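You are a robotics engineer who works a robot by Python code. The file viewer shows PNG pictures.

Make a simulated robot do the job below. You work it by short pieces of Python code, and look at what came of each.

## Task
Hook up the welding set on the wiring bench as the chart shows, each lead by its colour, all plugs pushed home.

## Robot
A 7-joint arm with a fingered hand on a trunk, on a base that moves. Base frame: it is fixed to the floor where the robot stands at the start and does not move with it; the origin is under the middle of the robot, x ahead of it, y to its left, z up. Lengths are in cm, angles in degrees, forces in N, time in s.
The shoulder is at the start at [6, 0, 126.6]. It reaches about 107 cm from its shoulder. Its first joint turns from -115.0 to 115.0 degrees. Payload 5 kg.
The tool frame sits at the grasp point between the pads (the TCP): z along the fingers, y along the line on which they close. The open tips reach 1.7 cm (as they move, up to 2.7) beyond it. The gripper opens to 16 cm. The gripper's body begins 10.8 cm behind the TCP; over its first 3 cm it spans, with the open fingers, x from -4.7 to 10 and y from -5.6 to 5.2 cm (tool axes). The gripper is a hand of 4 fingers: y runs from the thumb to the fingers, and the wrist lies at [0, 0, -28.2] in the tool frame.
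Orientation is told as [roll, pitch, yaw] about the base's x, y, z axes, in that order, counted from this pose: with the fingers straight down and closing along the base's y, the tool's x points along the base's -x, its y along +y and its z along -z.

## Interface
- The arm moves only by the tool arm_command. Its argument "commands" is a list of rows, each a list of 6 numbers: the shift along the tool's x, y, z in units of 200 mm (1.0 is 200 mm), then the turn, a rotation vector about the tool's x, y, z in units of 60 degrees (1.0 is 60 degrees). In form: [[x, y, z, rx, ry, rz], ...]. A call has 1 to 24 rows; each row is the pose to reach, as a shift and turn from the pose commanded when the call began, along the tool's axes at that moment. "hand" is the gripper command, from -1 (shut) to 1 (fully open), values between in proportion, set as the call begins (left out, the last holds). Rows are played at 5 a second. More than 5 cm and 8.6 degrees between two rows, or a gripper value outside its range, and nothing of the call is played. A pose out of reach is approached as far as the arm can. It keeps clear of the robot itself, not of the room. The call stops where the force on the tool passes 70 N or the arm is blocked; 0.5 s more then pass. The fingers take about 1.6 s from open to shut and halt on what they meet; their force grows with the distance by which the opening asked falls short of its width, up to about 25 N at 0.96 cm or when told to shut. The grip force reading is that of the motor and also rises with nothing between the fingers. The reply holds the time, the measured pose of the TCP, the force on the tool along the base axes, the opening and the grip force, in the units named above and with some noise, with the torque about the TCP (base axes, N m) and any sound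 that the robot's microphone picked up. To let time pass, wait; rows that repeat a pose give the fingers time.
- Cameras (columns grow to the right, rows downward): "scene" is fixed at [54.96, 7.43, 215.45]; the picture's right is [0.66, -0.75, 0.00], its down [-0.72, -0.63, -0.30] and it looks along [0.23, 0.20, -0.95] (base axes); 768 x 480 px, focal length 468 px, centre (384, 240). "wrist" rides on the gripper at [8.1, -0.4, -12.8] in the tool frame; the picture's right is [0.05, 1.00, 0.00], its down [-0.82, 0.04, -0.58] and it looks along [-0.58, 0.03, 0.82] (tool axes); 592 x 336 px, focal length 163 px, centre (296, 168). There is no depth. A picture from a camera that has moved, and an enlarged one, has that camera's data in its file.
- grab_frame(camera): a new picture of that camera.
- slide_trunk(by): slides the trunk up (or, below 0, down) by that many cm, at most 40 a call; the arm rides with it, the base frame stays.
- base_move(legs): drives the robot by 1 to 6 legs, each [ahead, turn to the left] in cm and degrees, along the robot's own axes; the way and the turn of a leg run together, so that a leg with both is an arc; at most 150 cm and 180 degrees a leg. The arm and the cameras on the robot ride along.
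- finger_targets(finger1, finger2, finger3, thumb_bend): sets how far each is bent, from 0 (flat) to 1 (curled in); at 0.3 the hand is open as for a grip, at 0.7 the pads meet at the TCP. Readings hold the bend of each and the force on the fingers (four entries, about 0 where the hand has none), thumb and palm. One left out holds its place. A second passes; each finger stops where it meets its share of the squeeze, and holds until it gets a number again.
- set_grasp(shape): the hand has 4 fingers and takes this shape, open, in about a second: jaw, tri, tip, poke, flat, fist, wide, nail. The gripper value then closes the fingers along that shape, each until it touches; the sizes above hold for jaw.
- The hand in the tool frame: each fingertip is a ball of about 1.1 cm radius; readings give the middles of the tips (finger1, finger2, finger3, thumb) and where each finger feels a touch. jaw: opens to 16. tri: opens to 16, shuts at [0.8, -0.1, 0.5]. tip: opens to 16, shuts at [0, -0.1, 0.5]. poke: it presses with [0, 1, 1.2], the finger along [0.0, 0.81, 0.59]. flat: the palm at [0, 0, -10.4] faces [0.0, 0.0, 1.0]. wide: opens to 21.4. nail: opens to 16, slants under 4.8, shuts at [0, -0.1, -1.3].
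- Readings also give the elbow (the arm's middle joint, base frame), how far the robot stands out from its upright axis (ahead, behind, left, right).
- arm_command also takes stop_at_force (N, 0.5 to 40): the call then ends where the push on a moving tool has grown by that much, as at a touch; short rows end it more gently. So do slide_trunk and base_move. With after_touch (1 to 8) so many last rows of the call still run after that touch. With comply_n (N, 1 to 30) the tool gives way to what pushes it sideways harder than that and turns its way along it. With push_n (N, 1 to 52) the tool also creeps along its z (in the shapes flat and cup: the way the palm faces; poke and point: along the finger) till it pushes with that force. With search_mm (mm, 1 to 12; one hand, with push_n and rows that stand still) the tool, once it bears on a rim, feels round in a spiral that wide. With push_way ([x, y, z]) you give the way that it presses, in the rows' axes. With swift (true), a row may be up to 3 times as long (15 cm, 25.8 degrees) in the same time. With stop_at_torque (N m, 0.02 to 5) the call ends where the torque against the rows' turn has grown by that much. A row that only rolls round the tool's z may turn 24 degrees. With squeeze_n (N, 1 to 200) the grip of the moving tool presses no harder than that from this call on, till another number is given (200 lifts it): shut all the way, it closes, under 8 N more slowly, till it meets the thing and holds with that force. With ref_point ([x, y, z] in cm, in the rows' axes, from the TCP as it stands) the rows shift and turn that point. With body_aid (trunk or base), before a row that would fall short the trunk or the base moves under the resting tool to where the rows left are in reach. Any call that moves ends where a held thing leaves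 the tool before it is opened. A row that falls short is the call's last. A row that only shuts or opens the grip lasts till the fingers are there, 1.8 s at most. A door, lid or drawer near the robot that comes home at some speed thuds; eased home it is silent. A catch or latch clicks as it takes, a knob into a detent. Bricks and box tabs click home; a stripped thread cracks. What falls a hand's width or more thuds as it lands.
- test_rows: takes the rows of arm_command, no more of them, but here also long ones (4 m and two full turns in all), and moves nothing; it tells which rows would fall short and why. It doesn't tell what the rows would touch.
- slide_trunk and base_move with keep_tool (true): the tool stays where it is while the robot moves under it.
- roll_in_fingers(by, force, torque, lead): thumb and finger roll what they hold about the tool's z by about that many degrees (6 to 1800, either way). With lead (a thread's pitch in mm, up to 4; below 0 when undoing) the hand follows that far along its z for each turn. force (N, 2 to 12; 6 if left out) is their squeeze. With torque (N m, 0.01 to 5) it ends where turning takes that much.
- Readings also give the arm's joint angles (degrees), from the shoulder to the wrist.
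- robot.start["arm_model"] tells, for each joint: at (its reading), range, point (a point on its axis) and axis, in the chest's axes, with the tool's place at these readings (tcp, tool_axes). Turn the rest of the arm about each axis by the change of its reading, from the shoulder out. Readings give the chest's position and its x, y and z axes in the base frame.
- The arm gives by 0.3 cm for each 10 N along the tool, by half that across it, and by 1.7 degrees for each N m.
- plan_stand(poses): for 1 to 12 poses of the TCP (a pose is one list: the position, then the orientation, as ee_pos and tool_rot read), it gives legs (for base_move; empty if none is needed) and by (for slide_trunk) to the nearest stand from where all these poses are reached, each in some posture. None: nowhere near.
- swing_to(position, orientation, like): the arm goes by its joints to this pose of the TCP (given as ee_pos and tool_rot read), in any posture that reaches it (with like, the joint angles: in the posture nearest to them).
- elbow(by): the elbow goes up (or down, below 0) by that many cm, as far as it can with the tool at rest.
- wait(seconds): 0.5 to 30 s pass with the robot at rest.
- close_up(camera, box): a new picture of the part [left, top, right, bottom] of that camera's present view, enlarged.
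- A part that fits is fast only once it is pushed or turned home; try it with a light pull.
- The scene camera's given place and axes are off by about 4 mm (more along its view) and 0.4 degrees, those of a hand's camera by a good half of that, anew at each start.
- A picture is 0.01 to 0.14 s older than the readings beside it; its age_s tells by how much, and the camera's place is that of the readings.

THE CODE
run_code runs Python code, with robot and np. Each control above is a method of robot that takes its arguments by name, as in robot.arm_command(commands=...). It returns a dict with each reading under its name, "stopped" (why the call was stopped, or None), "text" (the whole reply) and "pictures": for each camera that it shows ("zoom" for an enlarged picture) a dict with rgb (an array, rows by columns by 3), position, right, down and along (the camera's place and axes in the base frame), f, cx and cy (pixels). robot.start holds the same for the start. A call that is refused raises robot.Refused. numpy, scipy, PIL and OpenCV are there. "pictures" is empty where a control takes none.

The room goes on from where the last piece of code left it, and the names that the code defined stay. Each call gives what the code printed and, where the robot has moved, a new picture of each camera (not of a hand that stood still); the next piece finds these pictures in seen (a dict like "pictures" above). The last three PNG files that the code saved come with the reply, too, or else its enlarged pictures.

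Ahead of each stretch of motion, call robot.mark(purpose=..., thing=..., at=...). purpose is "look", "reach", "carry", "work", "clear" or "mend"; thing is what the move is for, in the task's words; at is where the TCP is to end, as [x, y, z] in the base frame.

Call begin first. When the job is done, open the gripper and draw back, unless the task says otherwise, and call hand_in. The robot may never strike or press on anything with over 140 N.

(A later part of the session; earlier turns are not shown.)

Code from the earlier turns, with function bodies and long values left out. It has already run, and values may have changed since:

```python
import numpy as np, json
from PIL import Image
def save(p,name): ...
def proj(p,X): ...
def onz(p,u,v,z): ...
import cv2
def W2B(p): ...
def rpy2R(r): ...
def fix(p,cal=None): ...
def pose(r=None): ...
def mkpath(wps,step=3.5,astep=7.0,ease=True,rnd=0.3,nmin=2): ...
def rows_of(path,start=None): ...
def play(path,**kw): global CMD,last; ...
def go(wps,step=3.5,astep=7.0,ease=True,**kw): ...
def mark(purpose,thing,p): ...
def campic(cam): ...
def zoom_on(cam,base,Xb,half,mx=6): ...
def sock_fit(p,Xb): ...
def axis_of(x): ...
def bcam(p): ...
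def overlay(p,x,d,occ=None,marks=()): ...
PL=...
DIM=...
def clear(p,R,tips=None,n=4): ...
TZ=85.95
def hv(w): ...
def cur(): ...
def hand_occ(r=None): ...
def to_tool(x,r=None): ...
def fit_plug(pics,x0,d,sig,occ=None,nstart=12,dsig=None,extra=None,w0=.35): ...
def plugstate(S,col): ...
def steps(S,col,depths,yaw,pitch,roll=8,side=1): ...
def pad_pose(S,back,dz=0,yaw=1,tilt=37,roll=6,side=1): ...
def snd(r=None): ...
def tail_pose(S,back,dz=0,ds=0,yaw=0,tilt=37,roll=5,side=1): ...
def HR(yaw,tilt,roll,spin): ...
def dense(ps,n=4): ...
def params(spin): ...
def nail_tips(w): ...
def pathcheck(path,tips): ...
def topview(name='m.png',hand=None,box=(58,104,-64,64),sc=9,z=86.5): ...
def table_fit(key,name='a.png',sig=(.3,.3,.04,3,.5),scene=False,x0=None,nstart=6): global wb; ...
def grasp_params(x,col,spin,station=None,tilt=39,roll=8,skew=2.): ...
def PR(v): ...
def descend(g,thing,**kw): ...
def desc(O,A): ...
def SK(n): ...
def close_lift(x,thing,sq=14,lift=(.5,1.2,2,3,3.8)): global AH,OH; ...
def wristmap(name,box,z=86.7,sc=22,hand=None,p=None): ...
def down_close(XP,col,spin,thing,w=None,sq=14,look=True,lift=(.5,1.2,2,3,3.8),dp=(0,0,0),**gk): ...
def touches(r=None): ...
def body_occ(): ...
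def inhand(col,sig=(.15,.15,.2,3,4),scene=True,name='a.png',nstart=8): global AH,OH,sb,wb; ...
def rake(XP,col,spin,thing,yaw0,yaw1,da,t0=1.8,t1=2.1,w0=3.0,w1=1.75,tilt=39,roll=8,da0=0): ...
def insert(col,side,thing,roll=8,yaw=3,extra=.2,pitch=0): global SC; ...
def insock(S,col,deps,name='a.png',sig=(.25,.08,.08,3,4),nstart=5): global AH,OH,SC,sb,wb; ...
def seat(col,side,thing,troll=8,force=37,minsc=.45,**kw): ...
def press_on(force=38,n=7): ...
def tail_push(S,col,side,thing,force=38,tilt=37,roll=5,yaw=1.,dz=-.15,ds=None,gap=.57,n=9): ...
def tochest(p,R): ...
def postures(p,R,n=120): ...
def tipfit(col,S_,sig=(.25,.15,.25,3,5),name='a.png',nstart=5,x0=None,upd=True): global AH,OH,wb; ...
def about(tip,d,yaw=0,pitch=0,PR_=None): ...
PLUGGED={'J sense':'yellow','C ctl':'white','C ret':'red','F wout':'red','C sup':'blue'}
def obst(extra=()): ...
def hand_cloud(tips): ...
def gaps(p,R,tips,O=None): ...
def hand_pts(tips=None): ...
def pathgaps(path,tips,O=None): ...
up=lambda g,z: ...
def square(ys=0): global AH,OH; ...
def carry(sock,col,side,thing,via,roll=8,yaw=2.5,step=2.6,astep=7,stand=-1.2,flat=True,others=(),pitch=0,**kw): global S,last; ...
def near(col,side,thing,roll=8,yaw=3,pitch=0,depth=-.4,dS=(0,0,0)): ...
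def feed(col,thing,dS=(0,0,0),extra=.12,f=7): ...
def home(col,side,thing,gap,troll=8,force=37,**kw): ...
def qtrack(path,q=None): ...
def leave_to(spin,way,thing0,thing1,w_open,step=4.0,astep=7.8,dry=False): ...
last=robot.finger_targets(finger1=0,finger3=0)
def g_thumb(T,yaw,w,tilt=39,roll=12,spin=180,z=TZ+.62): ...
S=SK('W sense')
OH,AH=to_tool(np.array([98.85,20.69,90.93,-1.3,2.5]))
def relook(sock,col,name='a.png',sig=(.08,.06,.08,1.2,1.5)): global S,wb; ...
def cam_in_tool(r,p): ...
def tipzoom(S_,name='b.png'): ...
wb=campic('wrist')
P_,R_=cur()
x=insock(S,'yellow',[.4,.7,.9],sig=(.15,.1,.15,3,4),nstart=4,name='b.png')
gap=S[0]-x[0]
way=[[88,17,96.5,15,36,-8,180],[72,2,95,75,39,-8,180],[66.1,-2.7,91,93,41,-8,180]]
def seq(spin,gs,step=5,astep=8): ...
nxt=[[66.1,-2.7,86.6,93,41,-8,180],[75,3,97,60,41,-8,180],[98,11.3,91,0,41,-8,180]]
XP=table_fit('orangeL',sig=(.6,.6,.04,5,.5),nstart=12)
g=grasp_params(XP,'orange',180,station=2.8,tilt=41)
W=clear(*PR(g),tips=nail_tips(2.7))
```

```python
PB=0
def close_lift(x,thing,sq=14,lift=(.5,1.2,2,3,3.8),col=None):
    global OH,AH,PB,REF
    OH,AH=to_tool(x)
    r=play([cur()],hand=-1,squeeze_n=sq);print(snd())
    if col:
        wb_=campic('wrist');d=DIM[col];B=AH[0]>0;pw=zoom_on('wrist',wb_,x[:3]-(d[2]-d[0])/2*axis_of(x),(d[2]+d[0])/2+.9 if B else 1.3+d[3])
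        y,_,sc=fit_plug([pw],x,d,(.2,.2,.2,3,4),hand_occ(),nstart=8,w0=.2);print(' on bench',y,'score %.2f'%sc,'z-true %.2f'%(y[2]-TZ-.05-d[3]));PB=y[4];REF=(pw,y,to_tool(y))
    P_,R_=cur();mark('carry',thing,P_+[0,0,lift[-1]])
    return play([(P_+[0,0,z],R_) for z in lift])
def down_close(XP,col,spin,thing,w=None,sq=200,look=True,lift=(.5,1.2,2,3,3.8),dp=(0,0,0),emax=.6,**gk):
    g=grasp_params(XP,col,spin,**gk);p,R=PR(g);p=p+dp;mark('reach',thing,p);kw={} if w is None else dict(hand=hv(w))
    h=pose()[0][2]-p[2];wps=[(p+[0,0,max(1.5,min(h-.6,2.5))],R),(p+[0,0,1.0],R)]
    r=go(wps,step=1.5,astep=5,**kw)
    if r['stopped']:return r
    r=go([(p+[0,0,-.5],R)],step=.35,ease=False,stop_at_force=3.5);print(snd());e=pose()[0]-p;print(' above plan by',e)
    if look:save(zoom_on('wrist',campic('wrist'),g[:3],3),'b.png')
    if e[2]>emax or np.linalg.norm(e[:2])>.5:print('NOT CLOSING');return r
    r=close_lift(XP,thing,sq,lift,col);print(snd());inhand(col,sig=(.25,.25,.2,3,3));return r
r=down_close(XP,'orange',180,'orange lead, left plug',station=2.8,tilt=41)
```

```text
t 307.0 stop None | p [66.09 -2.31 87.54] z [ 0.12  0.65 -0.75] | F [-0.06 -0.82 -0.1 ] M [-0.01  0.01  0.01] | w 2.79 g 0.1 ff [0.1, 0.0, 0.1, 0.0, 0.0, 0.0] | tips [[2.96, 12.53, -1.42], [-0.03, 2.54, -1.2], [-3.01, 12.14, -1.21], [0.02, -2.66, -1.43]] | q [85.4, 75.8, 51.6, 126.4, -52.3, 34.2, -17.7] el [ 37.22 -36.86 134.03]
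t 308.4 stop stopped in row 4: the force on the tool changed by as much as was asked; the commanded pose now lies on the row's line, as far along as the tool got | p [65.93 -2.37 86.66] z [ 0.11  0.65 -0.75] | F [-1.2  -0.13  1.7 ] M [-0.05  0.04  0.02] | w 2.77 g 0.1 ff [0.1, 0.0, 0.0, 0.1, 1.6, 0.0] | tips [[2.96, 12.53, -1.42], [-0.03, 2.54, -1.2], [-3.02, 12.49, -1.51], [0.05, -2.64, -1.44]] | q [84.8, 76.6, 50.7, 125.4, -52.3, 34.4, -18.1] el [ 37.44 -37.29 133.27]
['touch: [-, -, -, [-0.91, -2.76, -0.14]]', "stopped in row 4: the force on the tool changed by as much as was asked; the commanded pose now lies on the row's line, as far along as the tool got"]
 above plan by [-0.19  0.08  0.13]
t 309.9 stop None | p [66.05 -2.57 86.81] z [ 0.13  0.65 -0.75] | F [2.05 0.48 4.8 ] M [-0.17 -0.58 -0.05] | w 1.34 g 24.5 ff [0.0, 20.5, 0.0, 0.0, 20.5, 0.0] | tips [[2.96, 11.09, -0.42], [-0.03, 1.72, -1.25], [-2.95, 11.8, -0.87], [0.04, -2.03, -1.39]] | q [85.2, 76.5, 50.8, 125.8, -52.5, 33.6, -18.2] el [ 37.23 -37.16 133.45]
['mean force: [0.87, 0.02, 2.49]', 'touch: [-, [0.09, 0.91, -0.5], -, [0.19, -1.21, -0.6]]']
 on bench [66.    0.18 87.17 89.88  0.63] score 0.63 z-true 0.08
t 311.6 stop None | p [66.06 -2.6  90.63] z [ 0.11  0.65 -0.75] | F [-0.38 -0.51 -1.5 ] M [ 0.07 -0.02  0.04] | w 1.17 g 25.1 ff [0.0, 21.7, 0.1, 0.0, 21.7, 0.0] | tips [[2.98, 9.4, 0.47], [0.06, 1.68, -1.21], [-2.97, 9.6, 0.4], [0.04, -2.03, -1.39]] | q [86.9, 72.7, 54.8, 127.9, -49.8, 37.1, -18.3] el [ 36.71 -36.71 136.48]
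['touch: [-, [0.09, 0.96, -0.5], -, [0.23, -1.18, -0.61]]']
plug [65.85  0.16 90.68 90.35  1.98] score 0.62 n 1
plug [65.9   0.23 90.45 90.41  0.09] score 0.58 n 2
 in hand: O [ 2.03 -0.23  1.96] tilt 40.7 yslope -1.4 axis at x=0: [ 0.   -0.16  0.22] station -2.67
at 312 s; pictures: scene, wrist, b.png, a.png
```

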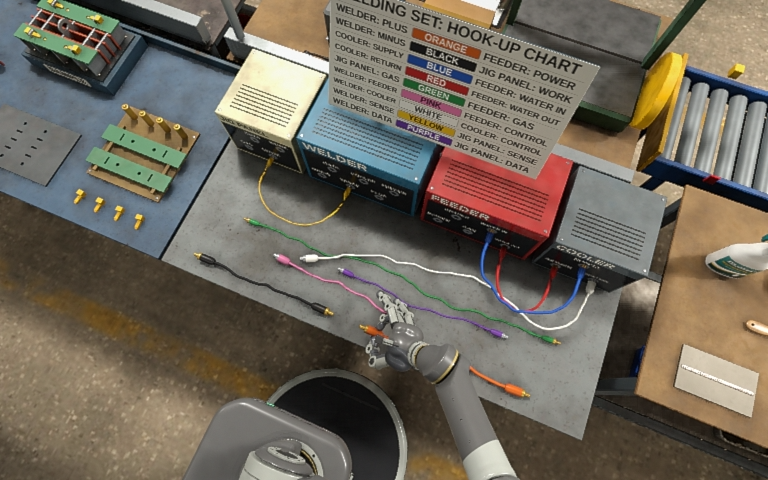

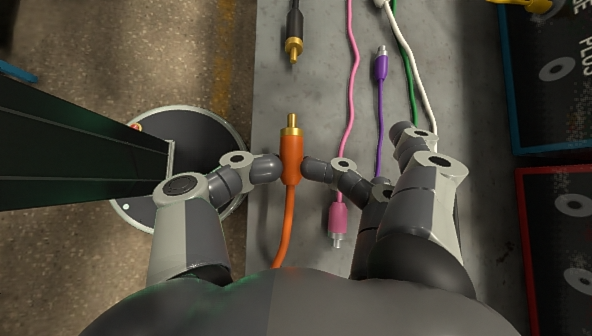

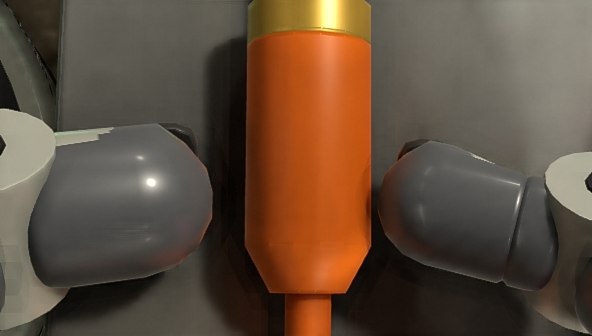

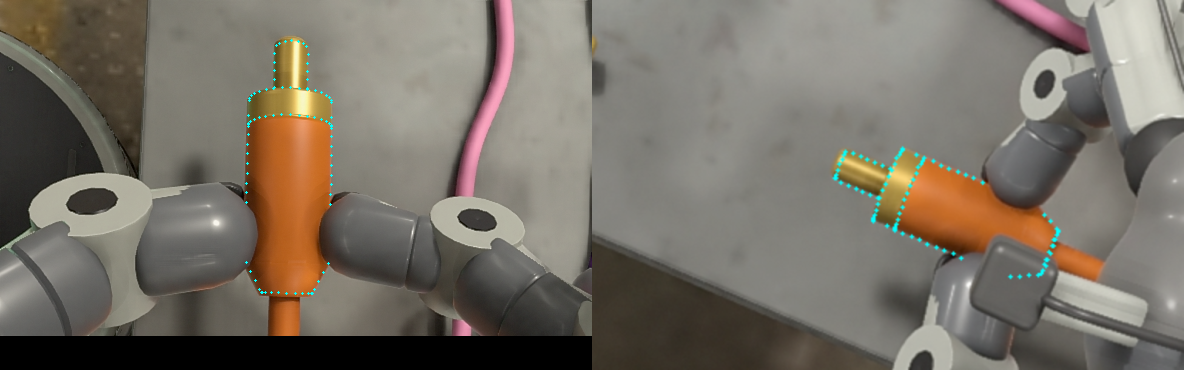

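```python
CLOG=[cam_in_tool(robot.start,robot.start['pictures']['wrist']),(np.array([8.151,-.462,-12.783]),np.array([[.05,-.816,-.576],[.999,.039,.031],[-.003,-.577,.817]]))]
CT=[None]
def snap(p):
    if p['position'][2]>200:return p
    if CT[0]!=last['t']:CLOG.append(cam_in_tool(last,p));CT[0]=last['t']
    c=(np.sum([c[0] for c in CLOG],0)+6*np.array([8.1,-.4,-12.8]))/(len(CLOG)+6);u,_,vt=np.linalg.svd(np.mean([c[1] for c in CLOG],0));R=rpy2R(last['tool_rot'])
    q=dict(p);q['position']=np.array(last['ee_pos'])+R@c;q['right'],q['down'],q['along']=(R@u@vt).T;return q
def campic(cam):return snap(robot.grab_frame(camera=cam)['pictures'][cam])
_zoom_on=zoom_on
def zoom_on(cam,base,Xb,half,mx=6):
    p=_zoom_on(cam,base,Xb,half,mx);return None if p is None else snap(p)
x=inhand('orange',scene=False,sig=(.25,.25,.3,3,3));print(CLOG[-1][0])
via=[[67.5,1.5,95,82],[76,6,99.5,52],[89,10.3,96.5,14]]
r=carry('W plus','orange',-1,'orange lead, left plug',via=via,yaw=2,others=['W cooler','W feeder'],step=2.8)
```

```text
plug [65.9   0.24 90.78 90.19  1.65] score 0.64 n 1
 in hand: O [ 2.25 -0.18  1.73] tilt 39.2 yslope -0.9 axis at x=0: [ 0.   -0.14 -0.11] station -2.91
[  7.92  -0.47 -12.71]
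 rows 17 | plugs (2.57, 'thh2-thh1', 16) | panel (3.86, 'f1', 16) | table (4.36, 'thn-', 16)
t 316.4 stop None | p [96.08 11.51 90.78] z [ 0.63 -0.14 -0.77] | F [ 0.44  0.7  -0.1 ] M [-0.   -0.01  0.04] | w 13.33 g 21.6 ff [0.0, 21.6, 0.0, 0.1, 21.5, 0.1] | tips [[2.98, 12.35, -1.38], [0.06, 1.68, -1.21], [-3.07, 12.4, -1.53], [0.04, -2.03, -1.39]] | q [5.3, 55.6, 26.8, 109.1, 66.9, -46.1, 44.5] el [ 65.16  -0.78 145.85]
['touch: [-, [0.1, 0.88, -0.51], -, [0.28, -1.21, -0.5]]']
plug [98.92 11.59 91.02 -1.93  1.19] score 0.63 n 1
plug [98.91 11.6  91.16 -2.14  1.47] score 0.61 n 2
 in hand: O [ 2.44 -0.19  1.48] tilt 37.8 yslope -0.6 axis at x=0: [ 0.   -0.16 -0.42] station -3.09
wrist W plus d [-0.03 -0.05] R 1.420 inl 1.00 ok
wrist W cooler d [-0.04 -0.08] R 1.421 inl 0.91 ok
wrist W feeder d [-0.07 -0.08] R 1.420 inl 1.00 ok
rms 0.34 {'scene': array([-0.24,  0.21, -0.35, -0.12,  0.03,  0.13]), 'wrist': array([ 0.35, -0.23, -0.11, -0.29, -0.06, -0.02])} []
[101.63  11.43  90.92]
 tip-socket [-1.22  0.12  0.28] yaw,pitch [-2.14  1.47]
at 316 s; pictures: scene, wrist, a.png
```

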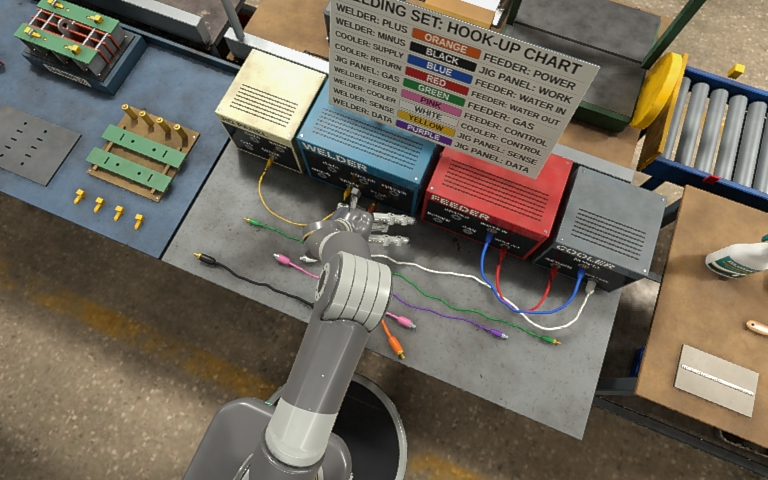

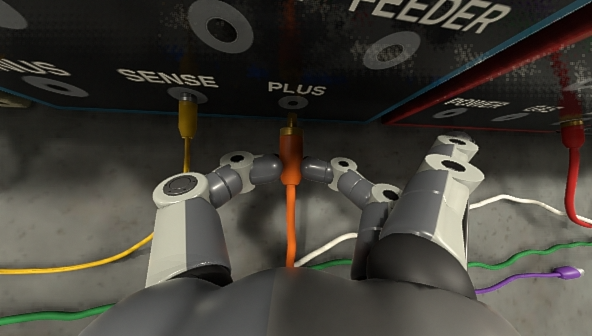

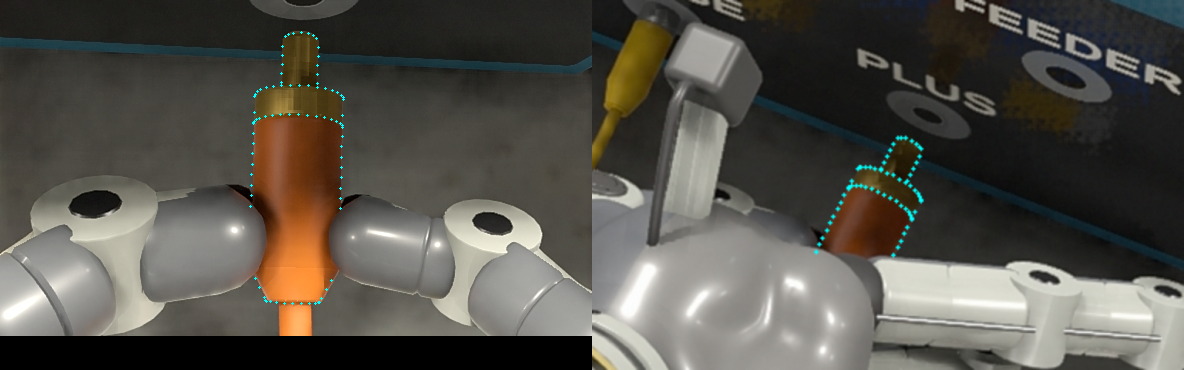

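```python
def ring(S_,base):
    pw=zoom_on('wrist',base,S_,2.2)
    if pw is None:return None,0
    X,R_,inl,uv,im=sock_fit(pw,S_);c=bcam(pw)['position'];return c+(X-c)*1.425/R_,inl
def aim(sock,col,others=(),sig=(.15,.12,.2,2,3),scene=False,nstart=8):
    x=inhand(col,sig=sig,nstart=nstart,scene=scene);D=[];Wt=[]
    for nm in [sock]+list(others):
        X,inl=ring(SK(nm),wb)
        if inl>.75:D.append(X-SK(nm));Wt.append(2. if nm==sock else 1.);print('  ',nm,X-SK(nm),'inl %.2f'%inl)
    dS=np.average(D,0,Wt) if D else np.zeros(3);print('  dS',dS);plugstate(S+dS,col);return dS
dS=aim('W plus','orange',['W cooler','W feeder'])
r=near('orange',-1,'orange lead, left plug',yaw=1.5,pitch=.5,depth=-.35,dS=dS+[0,0,.05])
dS=aim('W plus','orange',['W cooler','W feeder']);tipzoom(S+dS)
```

```text
plug [98.93 11.6  91.1  -1.95  1.91] score 0.64 n 1
 in hand: O [ 2.42 -0.19  1.53] tilt 37.3 yslope -0.7 axis at x=0: [ 0.   -0.15 -0.32] station -3.04
   W plus [ 0.03 -0.03 -0.1 ] inl 1.00
   W cooler [ 0.03 -0.02 -0.09] inl 0.94
   W feeder [ 0.05 -0.08 -0.1 ] inl 0.99
  dS [ 0.03 -0.04 -0.1 ]
 tip-socket [-1.24  0.16  0.33] yaw,pitch [-1.95  1.91]
t 317.4 stop None | p [96.89 11.32 90.65] z [ 0.61 -0.14 -0.78] | F [ 0.54  0.67 -1.4 ] M [-0.03  0.01  0.01] | w 13.33 g 21.6 ff [0.0, 21.7, 0.0, 0.1, 21.4, 0.0] | tips [[2.98, 12.35, -1.38], [0.06, 1.68, -1.21], [-3.07, 12.4, -1.53], [0.04, -2.03, -1.39]] | q [5.4, 55.8, 26.3, 107.1, 68.8, -43.1, 40.1] el [ 65.    -0.59 145.64]
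 tip-socket [-0.42  0.    0.05] yaw,pitch [-1.56  0.59]
plug [99.75 11.42 90.86 -1.55  0.43] score 0.63 n 1
 in hand: O [ 2.4  -0.18  1.57] tilt 37.5 yslope -0.8 axis at x=0: [ 0.   -0.14 -0.27] station -3.02
   W plus [ 0.01 -0.01 -0.11] inl 0.91
   W cooler [-0.01  0.02 -0.07] inl 1.00
   W feeder [ 0.   -0.04 -0.07] inl 0.96
  dS [ 0.   -0.01 -0.09]
 tip-socket [-0.38 -0.05  0.05] yaw,pitch [-1.55  0.43]
at 317 s; pictures: scene, wrist, a.png, b.png
```

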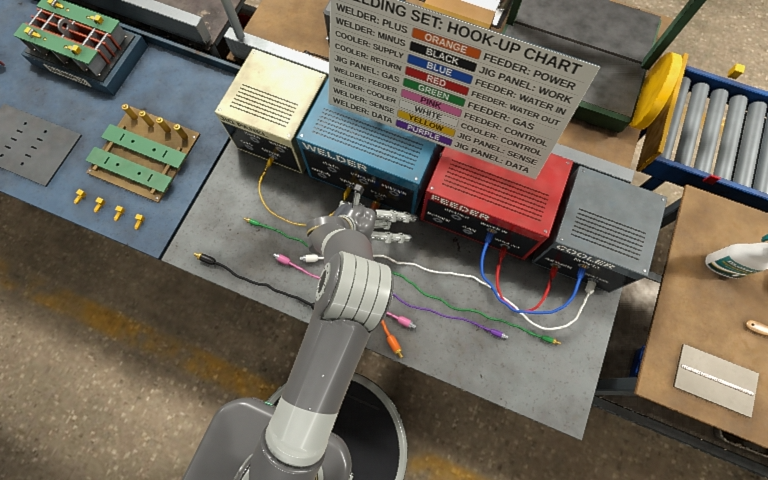

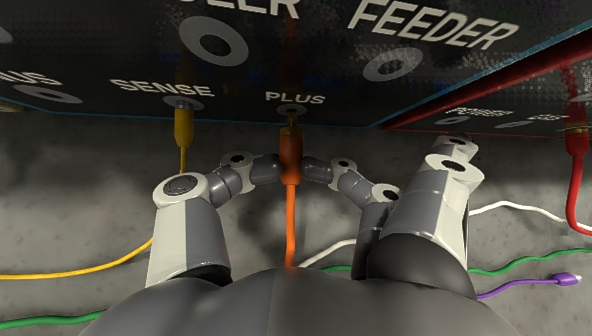

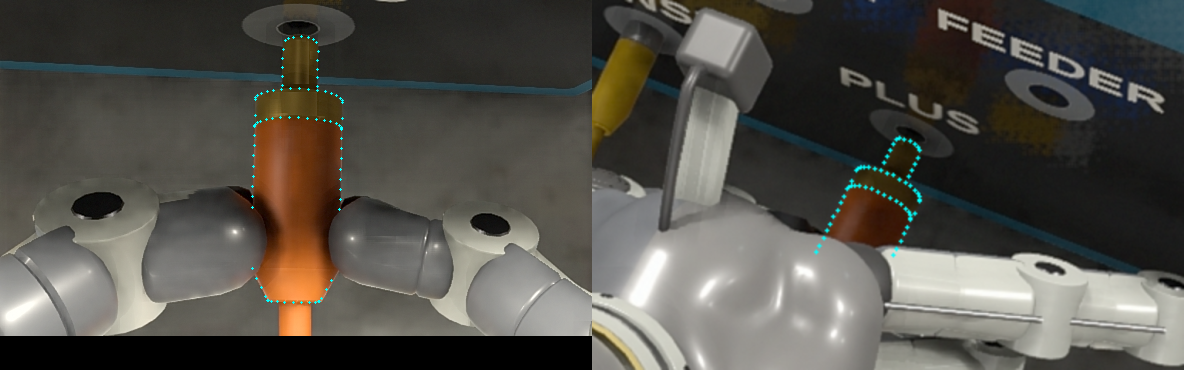

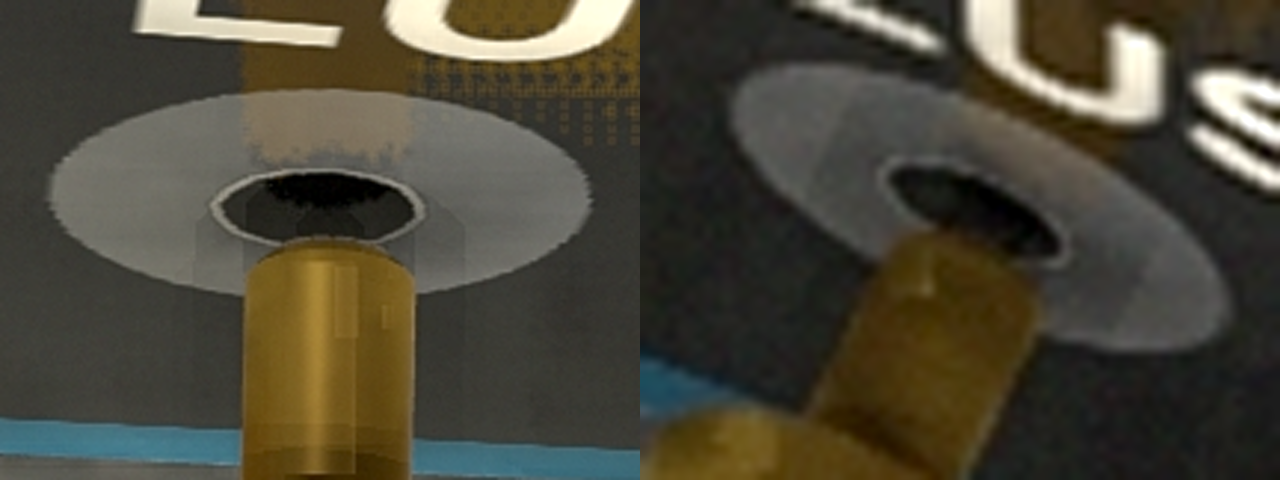

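```python
gap=feed('orange','orange lead, left plug',dS=dS+[0,0,.05],f=8,extra=.15)
if gap<1.0 and SC>.4: ok=home('orange',-1,'orange lead, left plug',min(gap,.75))
else: tipzoom(S)
```

```text
tip-socket [-0.38 -0.05 -0.  ] yaw,pitch [-1.55  0.43]
t 319.2 stop None | p [98.24 11.44 90.77] z [ 0.61 -0.13 -0.78] | F [-6.04 -0.11  0.  ] M [ 0.03 -0.05  0.07] | w 13.33 g 22.6 ff [0.1, 22.2, 0.0, 0.1, 22.3, 0.1] | tips [[2.98, 12.35, -1.38], [0.06, 1.68, -1.21], [-3.07, 12.4, -1.53], [-0.03, -2.03, -1.31]] | q [4.8, 56.4, 25.7, 104.7, 70.2, -41.7, 37.5] el [ 65.38  -0.57 145.3 ]
['touch: [-, [0.06, 1.03, -0.49], -, [0.16, -1.2, -0.58]]']
 tip-socket [0.96 0.07 0.08] yaw,pitch [-1.45  0.43]
gap 0.56 score 0.60 [(1.32, 0.28), (1.03, 0.3), (0.56, 0.6)]
 tip-socket [ 0.94  0.04 -0.19] yaw,pitch [-1.21 -2.21]
t 320.6 stop None | p [95.43 11.12 89.75] z [ 0.6  -0.12 -0.79] | F [-0.32 -0.   -0.5 ] M [-0.01  0.    0.02] | w 2.91 g 0.0 ff [0.0, 0.0, 0.1, 0.0, 0.0, 0.1] | tips [[2.99, 12.28, -1.29], [0.02, 2.5, -1.29], [-3.0, 12.52, -1.5], [0.05, -2.76, -1.43]] | q [6.2, 55.8, 26.3, 109.4, 65.5, -42.9, 42.6] el [ 64.99  -1.14 145.81]
 off by [-0.09 -0.02  0.03]
t 324.8 stop None | p [96.57 11.23 89.71] z [ 0.6  -0.11 -0.8 ] | F [-36.52  -1.5    0.1 ] M [ 0.01 -0.27  0.08] | w 0.51 g 25.0 ff [0.1, 13.7, 0.0, 0.0, 15.2, 0.1] | tips [[3.03, 9.56, 0.43], [0.03, 0.97, -1.41], [-3.04, 9.47, 0.36], [0.01, -1.52, -1.6]] | q [5.3, 56.7, 25.2, 106.4, 67.5, -40.4, 38.8] el [ 65.19  -0.58 144.98]
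['mean force: [-33.95, -13.12, 0.07]', 'touch: [-, [0.62, 0.1, -0.59], -, [0.68, -0.48, -0.55]]', 'heard: snap']
gap -0.06 score 0.59 [(0.58, 0.36), (-0.06, 0.59)]
 tip-socket [1.56 0.04 0.04] yaw,pitch [0.17 0.04]
SNAP
at 325 s; pictures: scene, wrist, b.png, a.png
```

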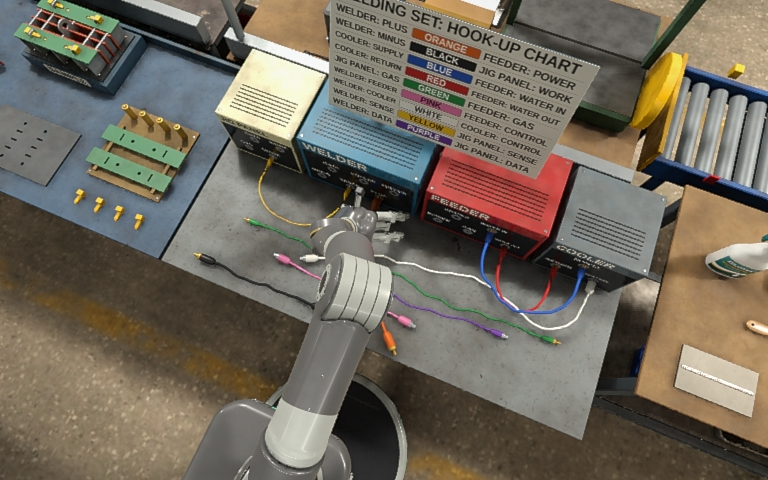

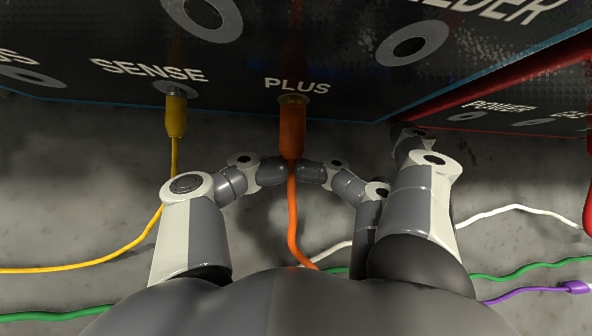

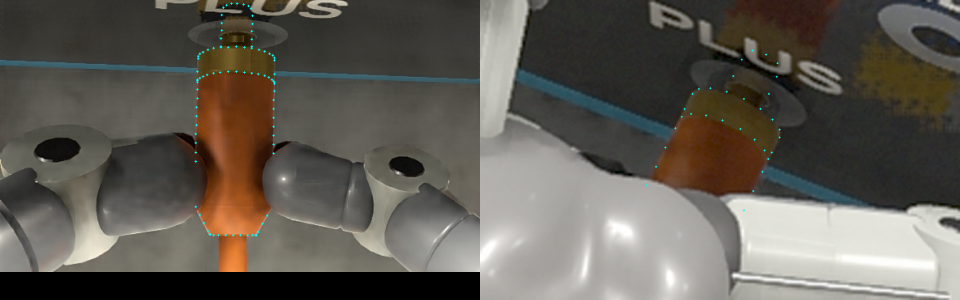

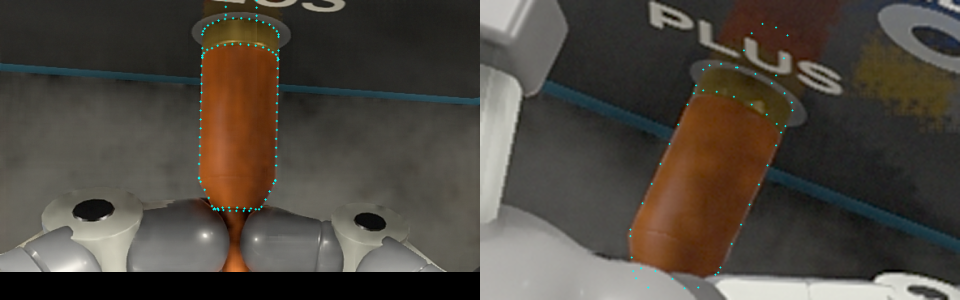

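```python
PLUGGED['W plus']='orange'
topview('m.png',box=(58,104,-35,35),sc=16)
def scene_fit(key,x0,sig=(.6,.6,.04,6,.5),nstart=12,name='a.png'):
    col=key[:-1];d=DIM[col];sb=campic('scene');x0=np.array([x0[0],x0[1],TZ+.05+d[3],x0[2],0.]);ps=zoom_on('scene',sb,x0[:3]-1.5*axis_of(x0),4)
    x,d,sc=fit_plug([ps],x0,d,sig,None,nstart=nstart);print(key,x,'score %.2f'%sc);PL[key]=[x[0],x[1],x[3]]
    u,v=np.clip(proj(bcam(ps),x[:3]-1.5*axis_of(x)).astype(int),[192,120],[576,360]);Image.fromarray(cv2.resize(overlay(ps,x,d)[v-120:v+120,u-192:u+192],None,fx=2,fy=2)).save(name);return x
sb=campic('scene');a_=W2B(onz(fix(sb),393.5,350,87.1));b_=W2B(onz(fix(sb),386.5,332,87.1));print(a_,b_)
XP=scene_fit('orangeR',[a_[0],a_[1],np.degrees(np.arctan2(*(a_-b_)[[1,0]]))])
```

```text
[63.96 -8.72 87.1 ] [67.62 -5.15 87.1 ]
orangeR [  64.02   -8.57   87.1  -133.72   -0.24] score 0.62
at 325 s; pictures: m.png, a.png
```

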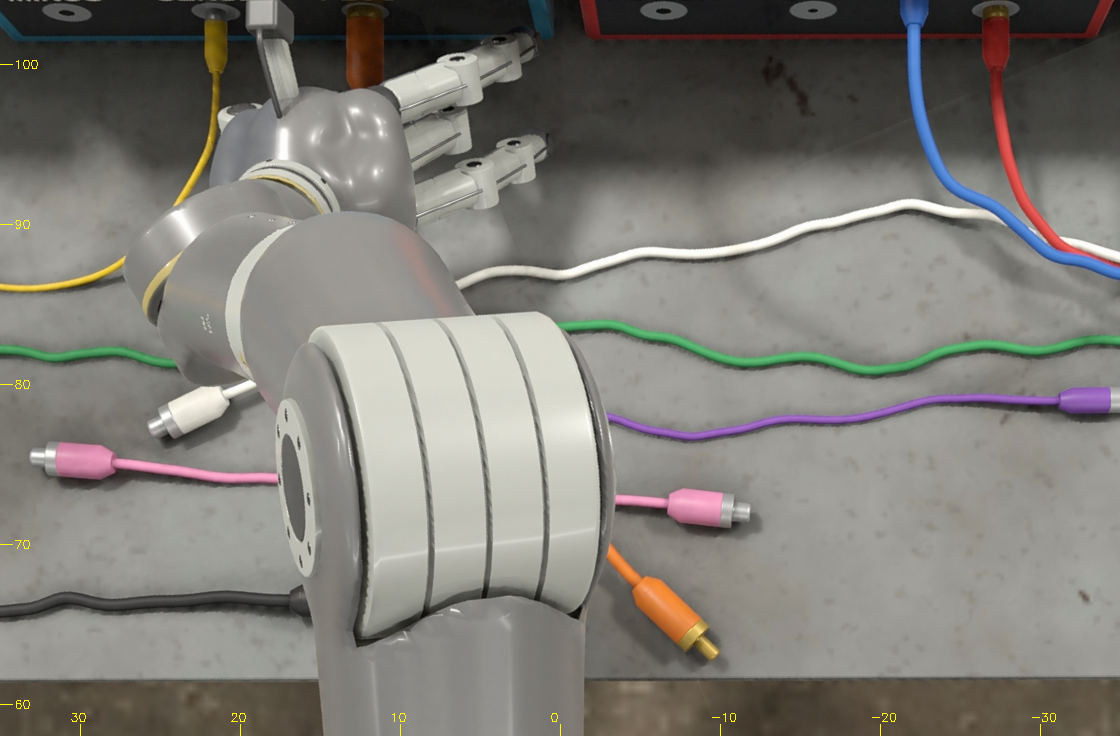

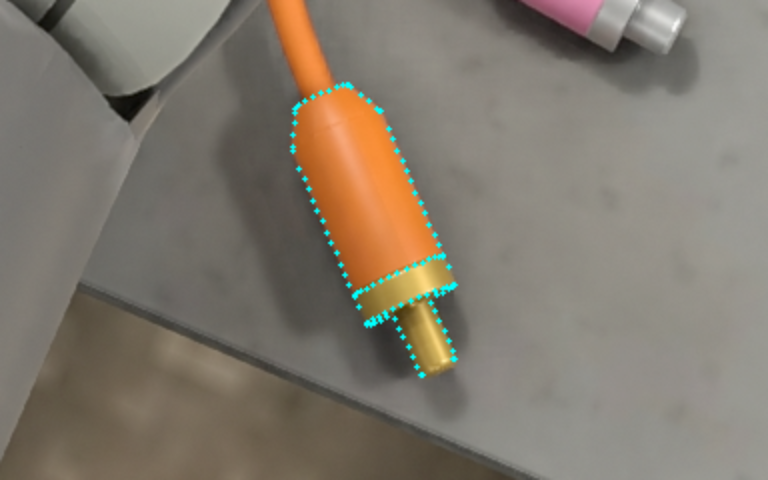

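```python
g=grasp_params(XP,'orange',180,station=2.8,tilt=41,skew=0);print(g)
way=[[87,7,97,-20,36,-8,180],[72,-3,96,-105,38,-8,180],list(up(g,4.3))]
seq(180,way+[g]);nxt=[[70,-9,96,-100,41,-8,180],[84,-10,97,-40,41,-8,180],[98,-6.7,91,0,41,-8,180]]
seq(180,way+[g]+nxt);o=postures(*PR(g),n=100)
```

```text
[  65.96   -6.55   86.57 -133.72   41.     -8.    180.  ]
 q7 42..93 end [  3.  59.   9. 105. 165. -70.  93.] min|q6| 44
   every row is in reach
 q7 42..93 end [ 21.  54.  18. 110.  32. -31.  53.] min|q6| 31
   every row is in reach
   [ -62.  139. -100.  105.  -13. -164.   67.] el [ 21.  21. -29.] margin 0
   [ -64.  123.  -87.  105.  -53. -129.   39.] el [ 24.  27. -21.] margin 32
   [-59. 100. -71. 105. -88. -96.  30.] el [29. 30. -8.] margin 42
   [ -47.   78.  -52.  105. -122.  -72.   37.] el [34. 26.  6.] margin 42
   [ -24.   61.  -22.  105. -164.  -62.   64.] el [39. 13. 15.] margin 0
   [  5.  59.  11. 105. 164. -71.  95.] el [41. -2. 17.] margin 0
   [  40.   82.   55.  105.  144. -114.  136.] el [ 38. -22.   3.] margin 20
   [  49.   99.   70.  105.  151. -147.  161.] el [ 34. -26.  -7.] margin 11
   [ -40.   71.  -43.  105.    7.   66. -172.] el [36. 22. 10.] margin 0
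   [ -24.   61.  -22.  105.  -18.   62. -149.] el [39. 13. 15.] margin 23
   [  -7.   58.   -2.  105.  -41.   65. -132.] el [41.  4. 17.] margin 40
   [  12.   61.   20.  105.  -65.   76. -121.] el [41. -6. 16.] margin 42
   [  32.   73.   45.  105.  -95.   99. -116.] el [ 39. -18.   9.] margin 42
   [  47.   94.   66.  105. -135.  136. -130.] el [ 35. -26.  -4.] margin 28
   [ -62.  139. -100.  105.   19.  164.   98.] el [ 21.  21. -29.] margin 0
   [-64. 128. -91. 105.  33. 138. 120.] el [ 23.  26. -24.] margin 26
   [-61. 108. -76. 105.  36. 106. 143.] el [ 27.  30. -13.] margin 29
   [-50.  81. -55. 105.  21.  76. 172.] el [33. 27.  3.] margin 0
at 325 s; pictures: scene, wrist
```

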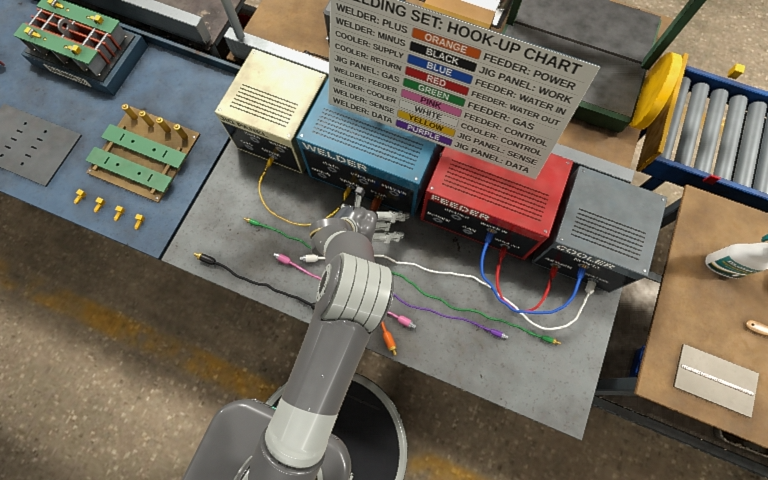

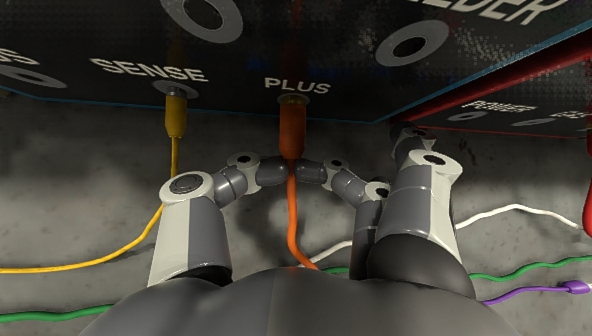

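```python
r=leave_to(180,way,'orange lead, left plug','orange lead, right plug',2.5)
XP=table_fit('orangeR',sig=(.4,.4,.04,4,.5),nstart=10)
g=grasp_params(XP,'orange',180,station=2.8,tilt=41,skew=0);W=clear(*PR(g),tips=nail_tips(2.5))
wristmap('b.png',(56,80,-20,6),sc=26,hand=[W],z=87)
```

```text
rows 18 | plugs (4.42, 'th-thh2', 0) | panel (9.04, 'camR', 0) | table (4.24, 'thn-', 17)
 q7 38..93 end [  3.  53.  10. 108. 168. -73.  93.] min|q6| 40
t 326.1 stop None | p [90.91  8.37 95.05] z [ 0.57 -0.24 -0.79] | F [ 0.25 -0.19 -0.7 ] M [0.03 0.01 0.01] | w 2.55 g 0.1 ff [0.0, 0.0, 0.1, 0.1, 0.2, 0.0] | tips [[3.03, 12.42, -1.47], [0.04, 2.37, -1.12], [-3.07, 12.44, -1.56], [0.06, -2.58, -1.4]] | q [3.6, 45.6, 24.7, 117.6, 79.4, -46.1, 47.6] el [ 61.36   0.64 151.62]
t 330.0 stop None | p [65.74 -6.34 91.22] z [-0.53 -0.4  -0.75] | F [-0.22 -0.03  0.6 ] M [-0.02 -0.05 -0.01] | w 2.54 g 0.1 ff [0.1, 0.1, 0.0, 0.1, 0.0, 0.0] | tips [[3.03, 12.42, -1.47], [-0.02, 2.34, -1.14], [-2.95, 12.5, -1.53], [-0.06, -2.43, -1.38]] | q [11.7, 54.1, 19.5, 108.4, 162.3, -78.4, 100.4] el [ 64.28  -4.72 146.28]
[]
orangeR [  64.12   -8.62   87.12 -132.58    0.07] moved [ 0.09 -0.05  0.03  1.15  0.07] score 0.57
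 panel: [(16.27, 'w2'), (21.16, 'w1'), (23.0, 'box'), (24.16, 'palm3')]  table: [(-0.06, 'thn-'), (0.13, 'thh2'), (0.2, 'f2n-'), (0.22, 'th'), (0.39, 'f3')]
at 330 s; pictures: scene, wrist, a.png, b.png
```

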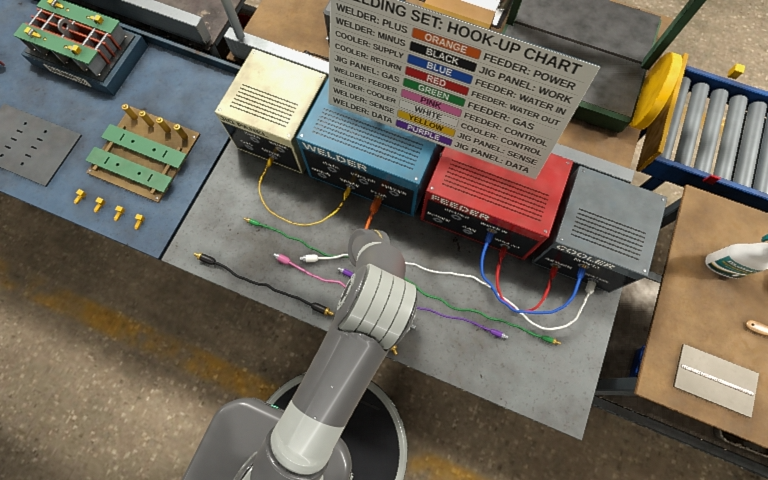

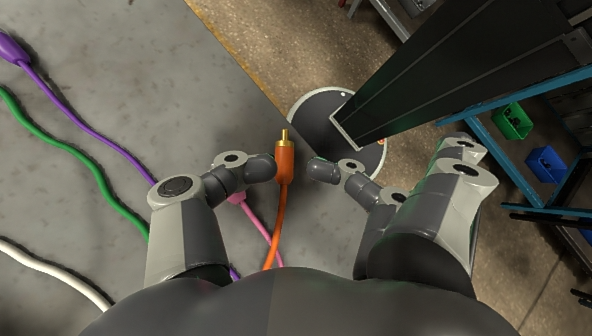

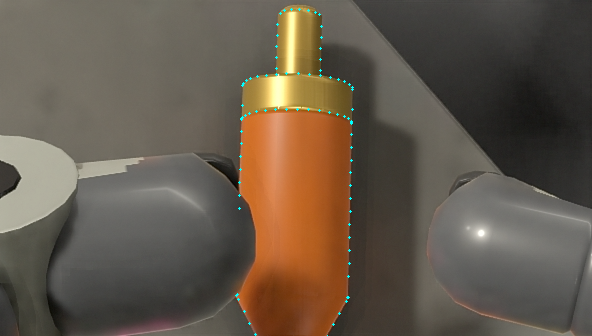

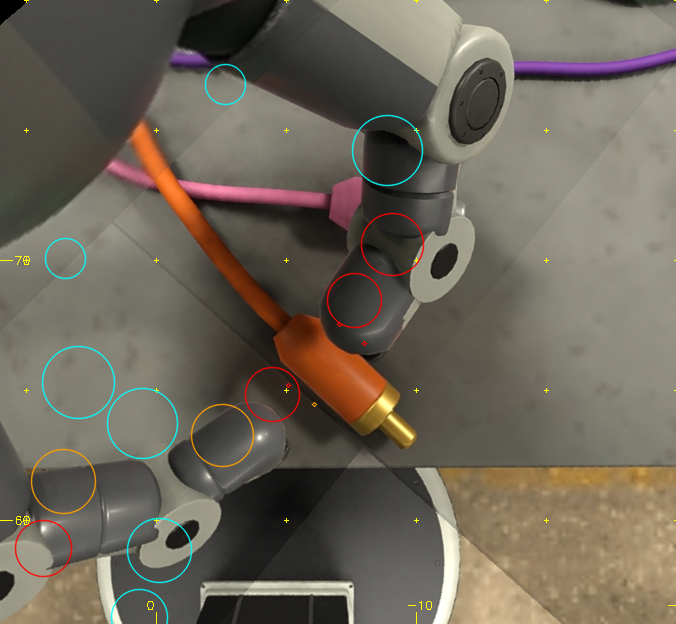

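```python
r=down_close(XP,'orange',180,'orange lead, right plug',station=2.3,tilt=41,skew=0,dp=(-.1,.1,0))
```

```text
t 331.2 stop None | p [65.29 -6.82 87.6 ] z [-0.53 -0.41 -0.74] | F [ 0.06 -0.44  0.4 ] M [-0.03 -0.    0.01] | w 2.54 g 0.1 ff [0.0, 0.1, 0.0, 0.0, 0.4, 0.0] | tips [[3.03, 12.42, -1.47], [-0.02, 2.34, -1.14], [-2.95, 12.5, -1.53], [-0.06, -2.43, -1.38]] | q [13.7, 59.4, 21.4, 107.3, 156.6, -77.0, 103.5] el [ 65.4   -6.39 143.53]
t 332.1 stop stopped in row 2: the force on the tool changed by as much as was asked; the commanded pose now lies on the row's line, as far along as the tool got | p [65.27 -6.87 87.43] z [-0.53 -0.41 -0.75] | F [-0.79 -0.16  0.9 ] M [ 0.   -0.06  0.01] | w 2.51 g 0.1 ff [0.1, 0.0, 0.1, 0.0, 0.6, 0.0] | tips [[3.03, 12.42, -1.47], [-0.02, 2.34, -1.14], [-2.95, 12.5, -1.53], [-0.06, -2.43, -1.38]] | q [13.6, 59.4, 21.3, 107.4, 156.4, -76.7, 103.5] el [ 65.56  -6.37 143.53]
['touch: [-, -, -, [-1.07, -6.09, -2.56]]', "stopped in row 2: the force on the tool changed by as much as was asked; the commanded pose now lies on the row's line, as far along as the tool got"]
 above plan by [-0.16 -0.12  0.9 ]
NOT CLOSING
at 332 s; pictures: scene, wrist, b.png
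```

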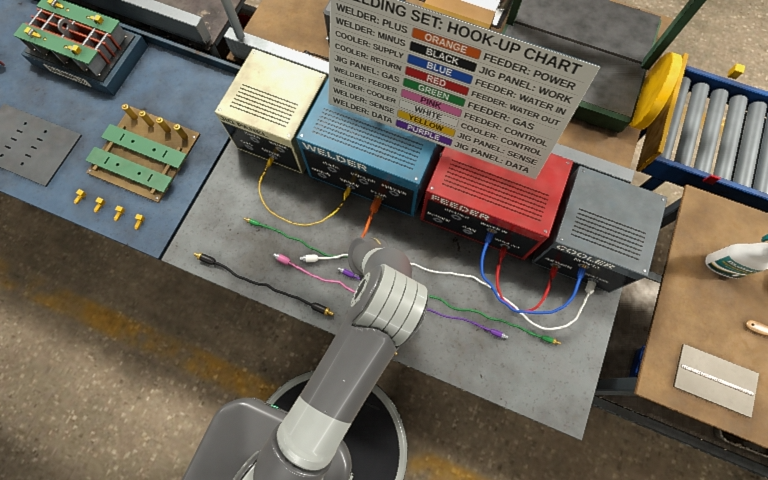

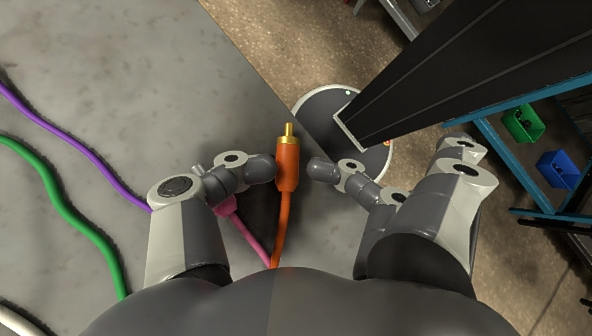

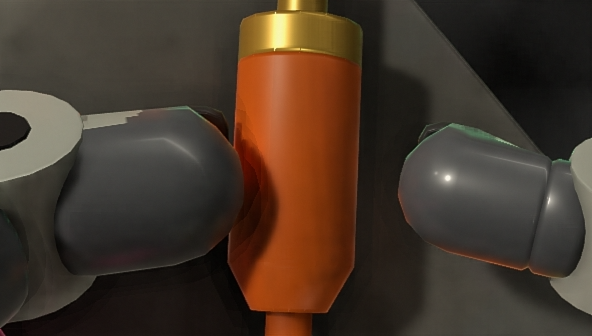

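```python
p0=params(180);g=p0.copy();g[5]=-2;g[:2]+=[-.2,.05];g[2]=TZ+.66;p,R=PR(g);W=clear(p,R,tips=nail_tips(2.5));print({k:np.round(W[k][0],1) for k in('f3','f32','f2h2','f1')})
r=go([(p+[0,0,.6],R)],step=.4,astep=2.5,ease=False)
r=go([(p+[0,0,-.4],R)],step=.3,ease=False,stop_at_force=3.5);print(snd());e=pose()[0]-p;print(' above plan by',e)
if e[2]<.5:
    XP=table_fit('orangeR',sig=(.3,.3,.04,3,.5),nstart=6,x0=XP,name='b.png')
    r=close_lift(XP,'orange lead, right plug',200,col='orange');print(snd());inhand('orange',sig=(.25,.25,.2,3,3),scene=False)
```

```text
panel: [(18.49, 'w2'), (22.9, 'w1'), (24.3, 'box'), (25.28, 'palm3')]  table: [(-0.91, 'f3'), (0.07, 'f2n-'), (0.13, 'thn-'), (0.22, 'f32'), (0.52, 'f2')]
{'f3': array([58.2,  4.1, 86.1]), 'f32': array([60.6,  3.4, 87.4]), 'f2h2': array([62.3, -2.7, 88. ]), 'f1': array([55.2,  0.7, 90.1])}
t 333.1 stop None | p [65.11 -6.87 87.15] z [-0.47 -0.46 -0.75] | F [ 0.6  -0.41  0.5 ] M [-0.01  0.    0.01] | w 2.53 g 0.0 ff [0.0, 0.1, 0.0, 0.1, 0.0, 0.0] | tips [[3.03, 12.42, -1.47], [-0.02, 2.34, -1.14], [-2.95, 12.5, -1.53], [-0.06, -2.43, -1.38]] | q [10.3, 58.2, 19.3, 110.3, 152.2, -72.8, 109.2] el [ 65.62  -4.14 144.08]
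t 334.6 stop stopped in row 4: the force on the tool changed by as much as was asked; the commanded pose now lies on the row's line, as far along as the tool got | p [65.01 -6.8  86.52] z [-0.47 -0.47 -0.75] | F [-0.69 -0.82  1.  ] M [-0.01 -0.02  0.  ] | w 2.48 g 0.0 ff [0.0, 0.0, 0.1, 0.0, 0.9, 0.0] | tips [[3.03, 12.42, -1.47], [-0.02, 2.34, -1.14], [-2.95, 12.5, -1.53], [-0.06, -2.43, -1.38]] | q [9.9, 59.1, 18.8, 109.9, 151.7, -72.3, 109.6] el [ 65.92  -3.97 143.71]
['touch: [-, -, -, [-0.7, -1.64, -0.19]]', "stopped in row 4: the force on the tool changed by as much as was asked; the commanded pose now lies on the row's line, as far along as the tool got"]
 above plan by [-0.06  0.03 -0.04]
orangeR [  63.75   -8.35   87.15 -134.44   -0.04] moved [-0.37  0.26  0.03 -1.87 -0.11] score 0.58
t 335.9 stop None | p [64.97 -6.75 86.48] z [-0.47 -0.47 -0.75] | F [-0.    0.63  1.4 ] M [-0.01  0.03 -0.04] | w 1.53 g 10.7 ff [0.0, 12.2, 0.0, 0.0, 12.1, 0.1] | tips [[3.02, 11.05, -0.37], [0.07, 1.77, -1.21], [-2.93, 11.03, -0.32], [0.0, -2.1, -1.44]] | q [9.8, 59.1, 18.8, 109.9, 151.8, -72.3, 109.6] el [ 65.76  -4.11 143.55]
['mean force: [-0.18, 0.03, 0.29]', 'touch: [-, [-0.02, 0.99, -1.21], -, [-0.07, -1.07, -1.36]]']
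 on bench [  63.69   -8.26   87.16 -133.64    1.76] score 0.62 z-true 0.07
t 337.4 stop None | p [65.11 -6.76 90.05] z [-0.47 -0.47 -0.75] | F [ 0.06 -0.76  0.  ] M [-0.02  0.03  0.  ] | w 1.5 g 24.8 ff [0.1, 21.9, 0.0, 0.0, 21.8, 0.0] | tips [[3.04, 9.57, 0.5], [0.07, 1.77, -1.21], [-2.96, 9.51, 0.39], [-0.02, -1.9, -1.53]] | q [10.3, 54.0, 19.7, 112.4, 154.8, -74.4, 108.3] el [ 64.45  -4.06 146.73]
['touch: [-, [0.01, 1.01, -1.08], -, [-0.07, -1.07, -1.28]]']
plug [  63.83   -8.24   90.67 -133.23    1.31] score 0.63 n 1
 in hand: O [ 1.89 -0.04  0.82] tilt 39.9 yslope 0.6 axis at x=0: [ 0.   -0.07 -0.76] station -2.46
at 337 s; pictures: scene, wrist, b.png, a.png
```

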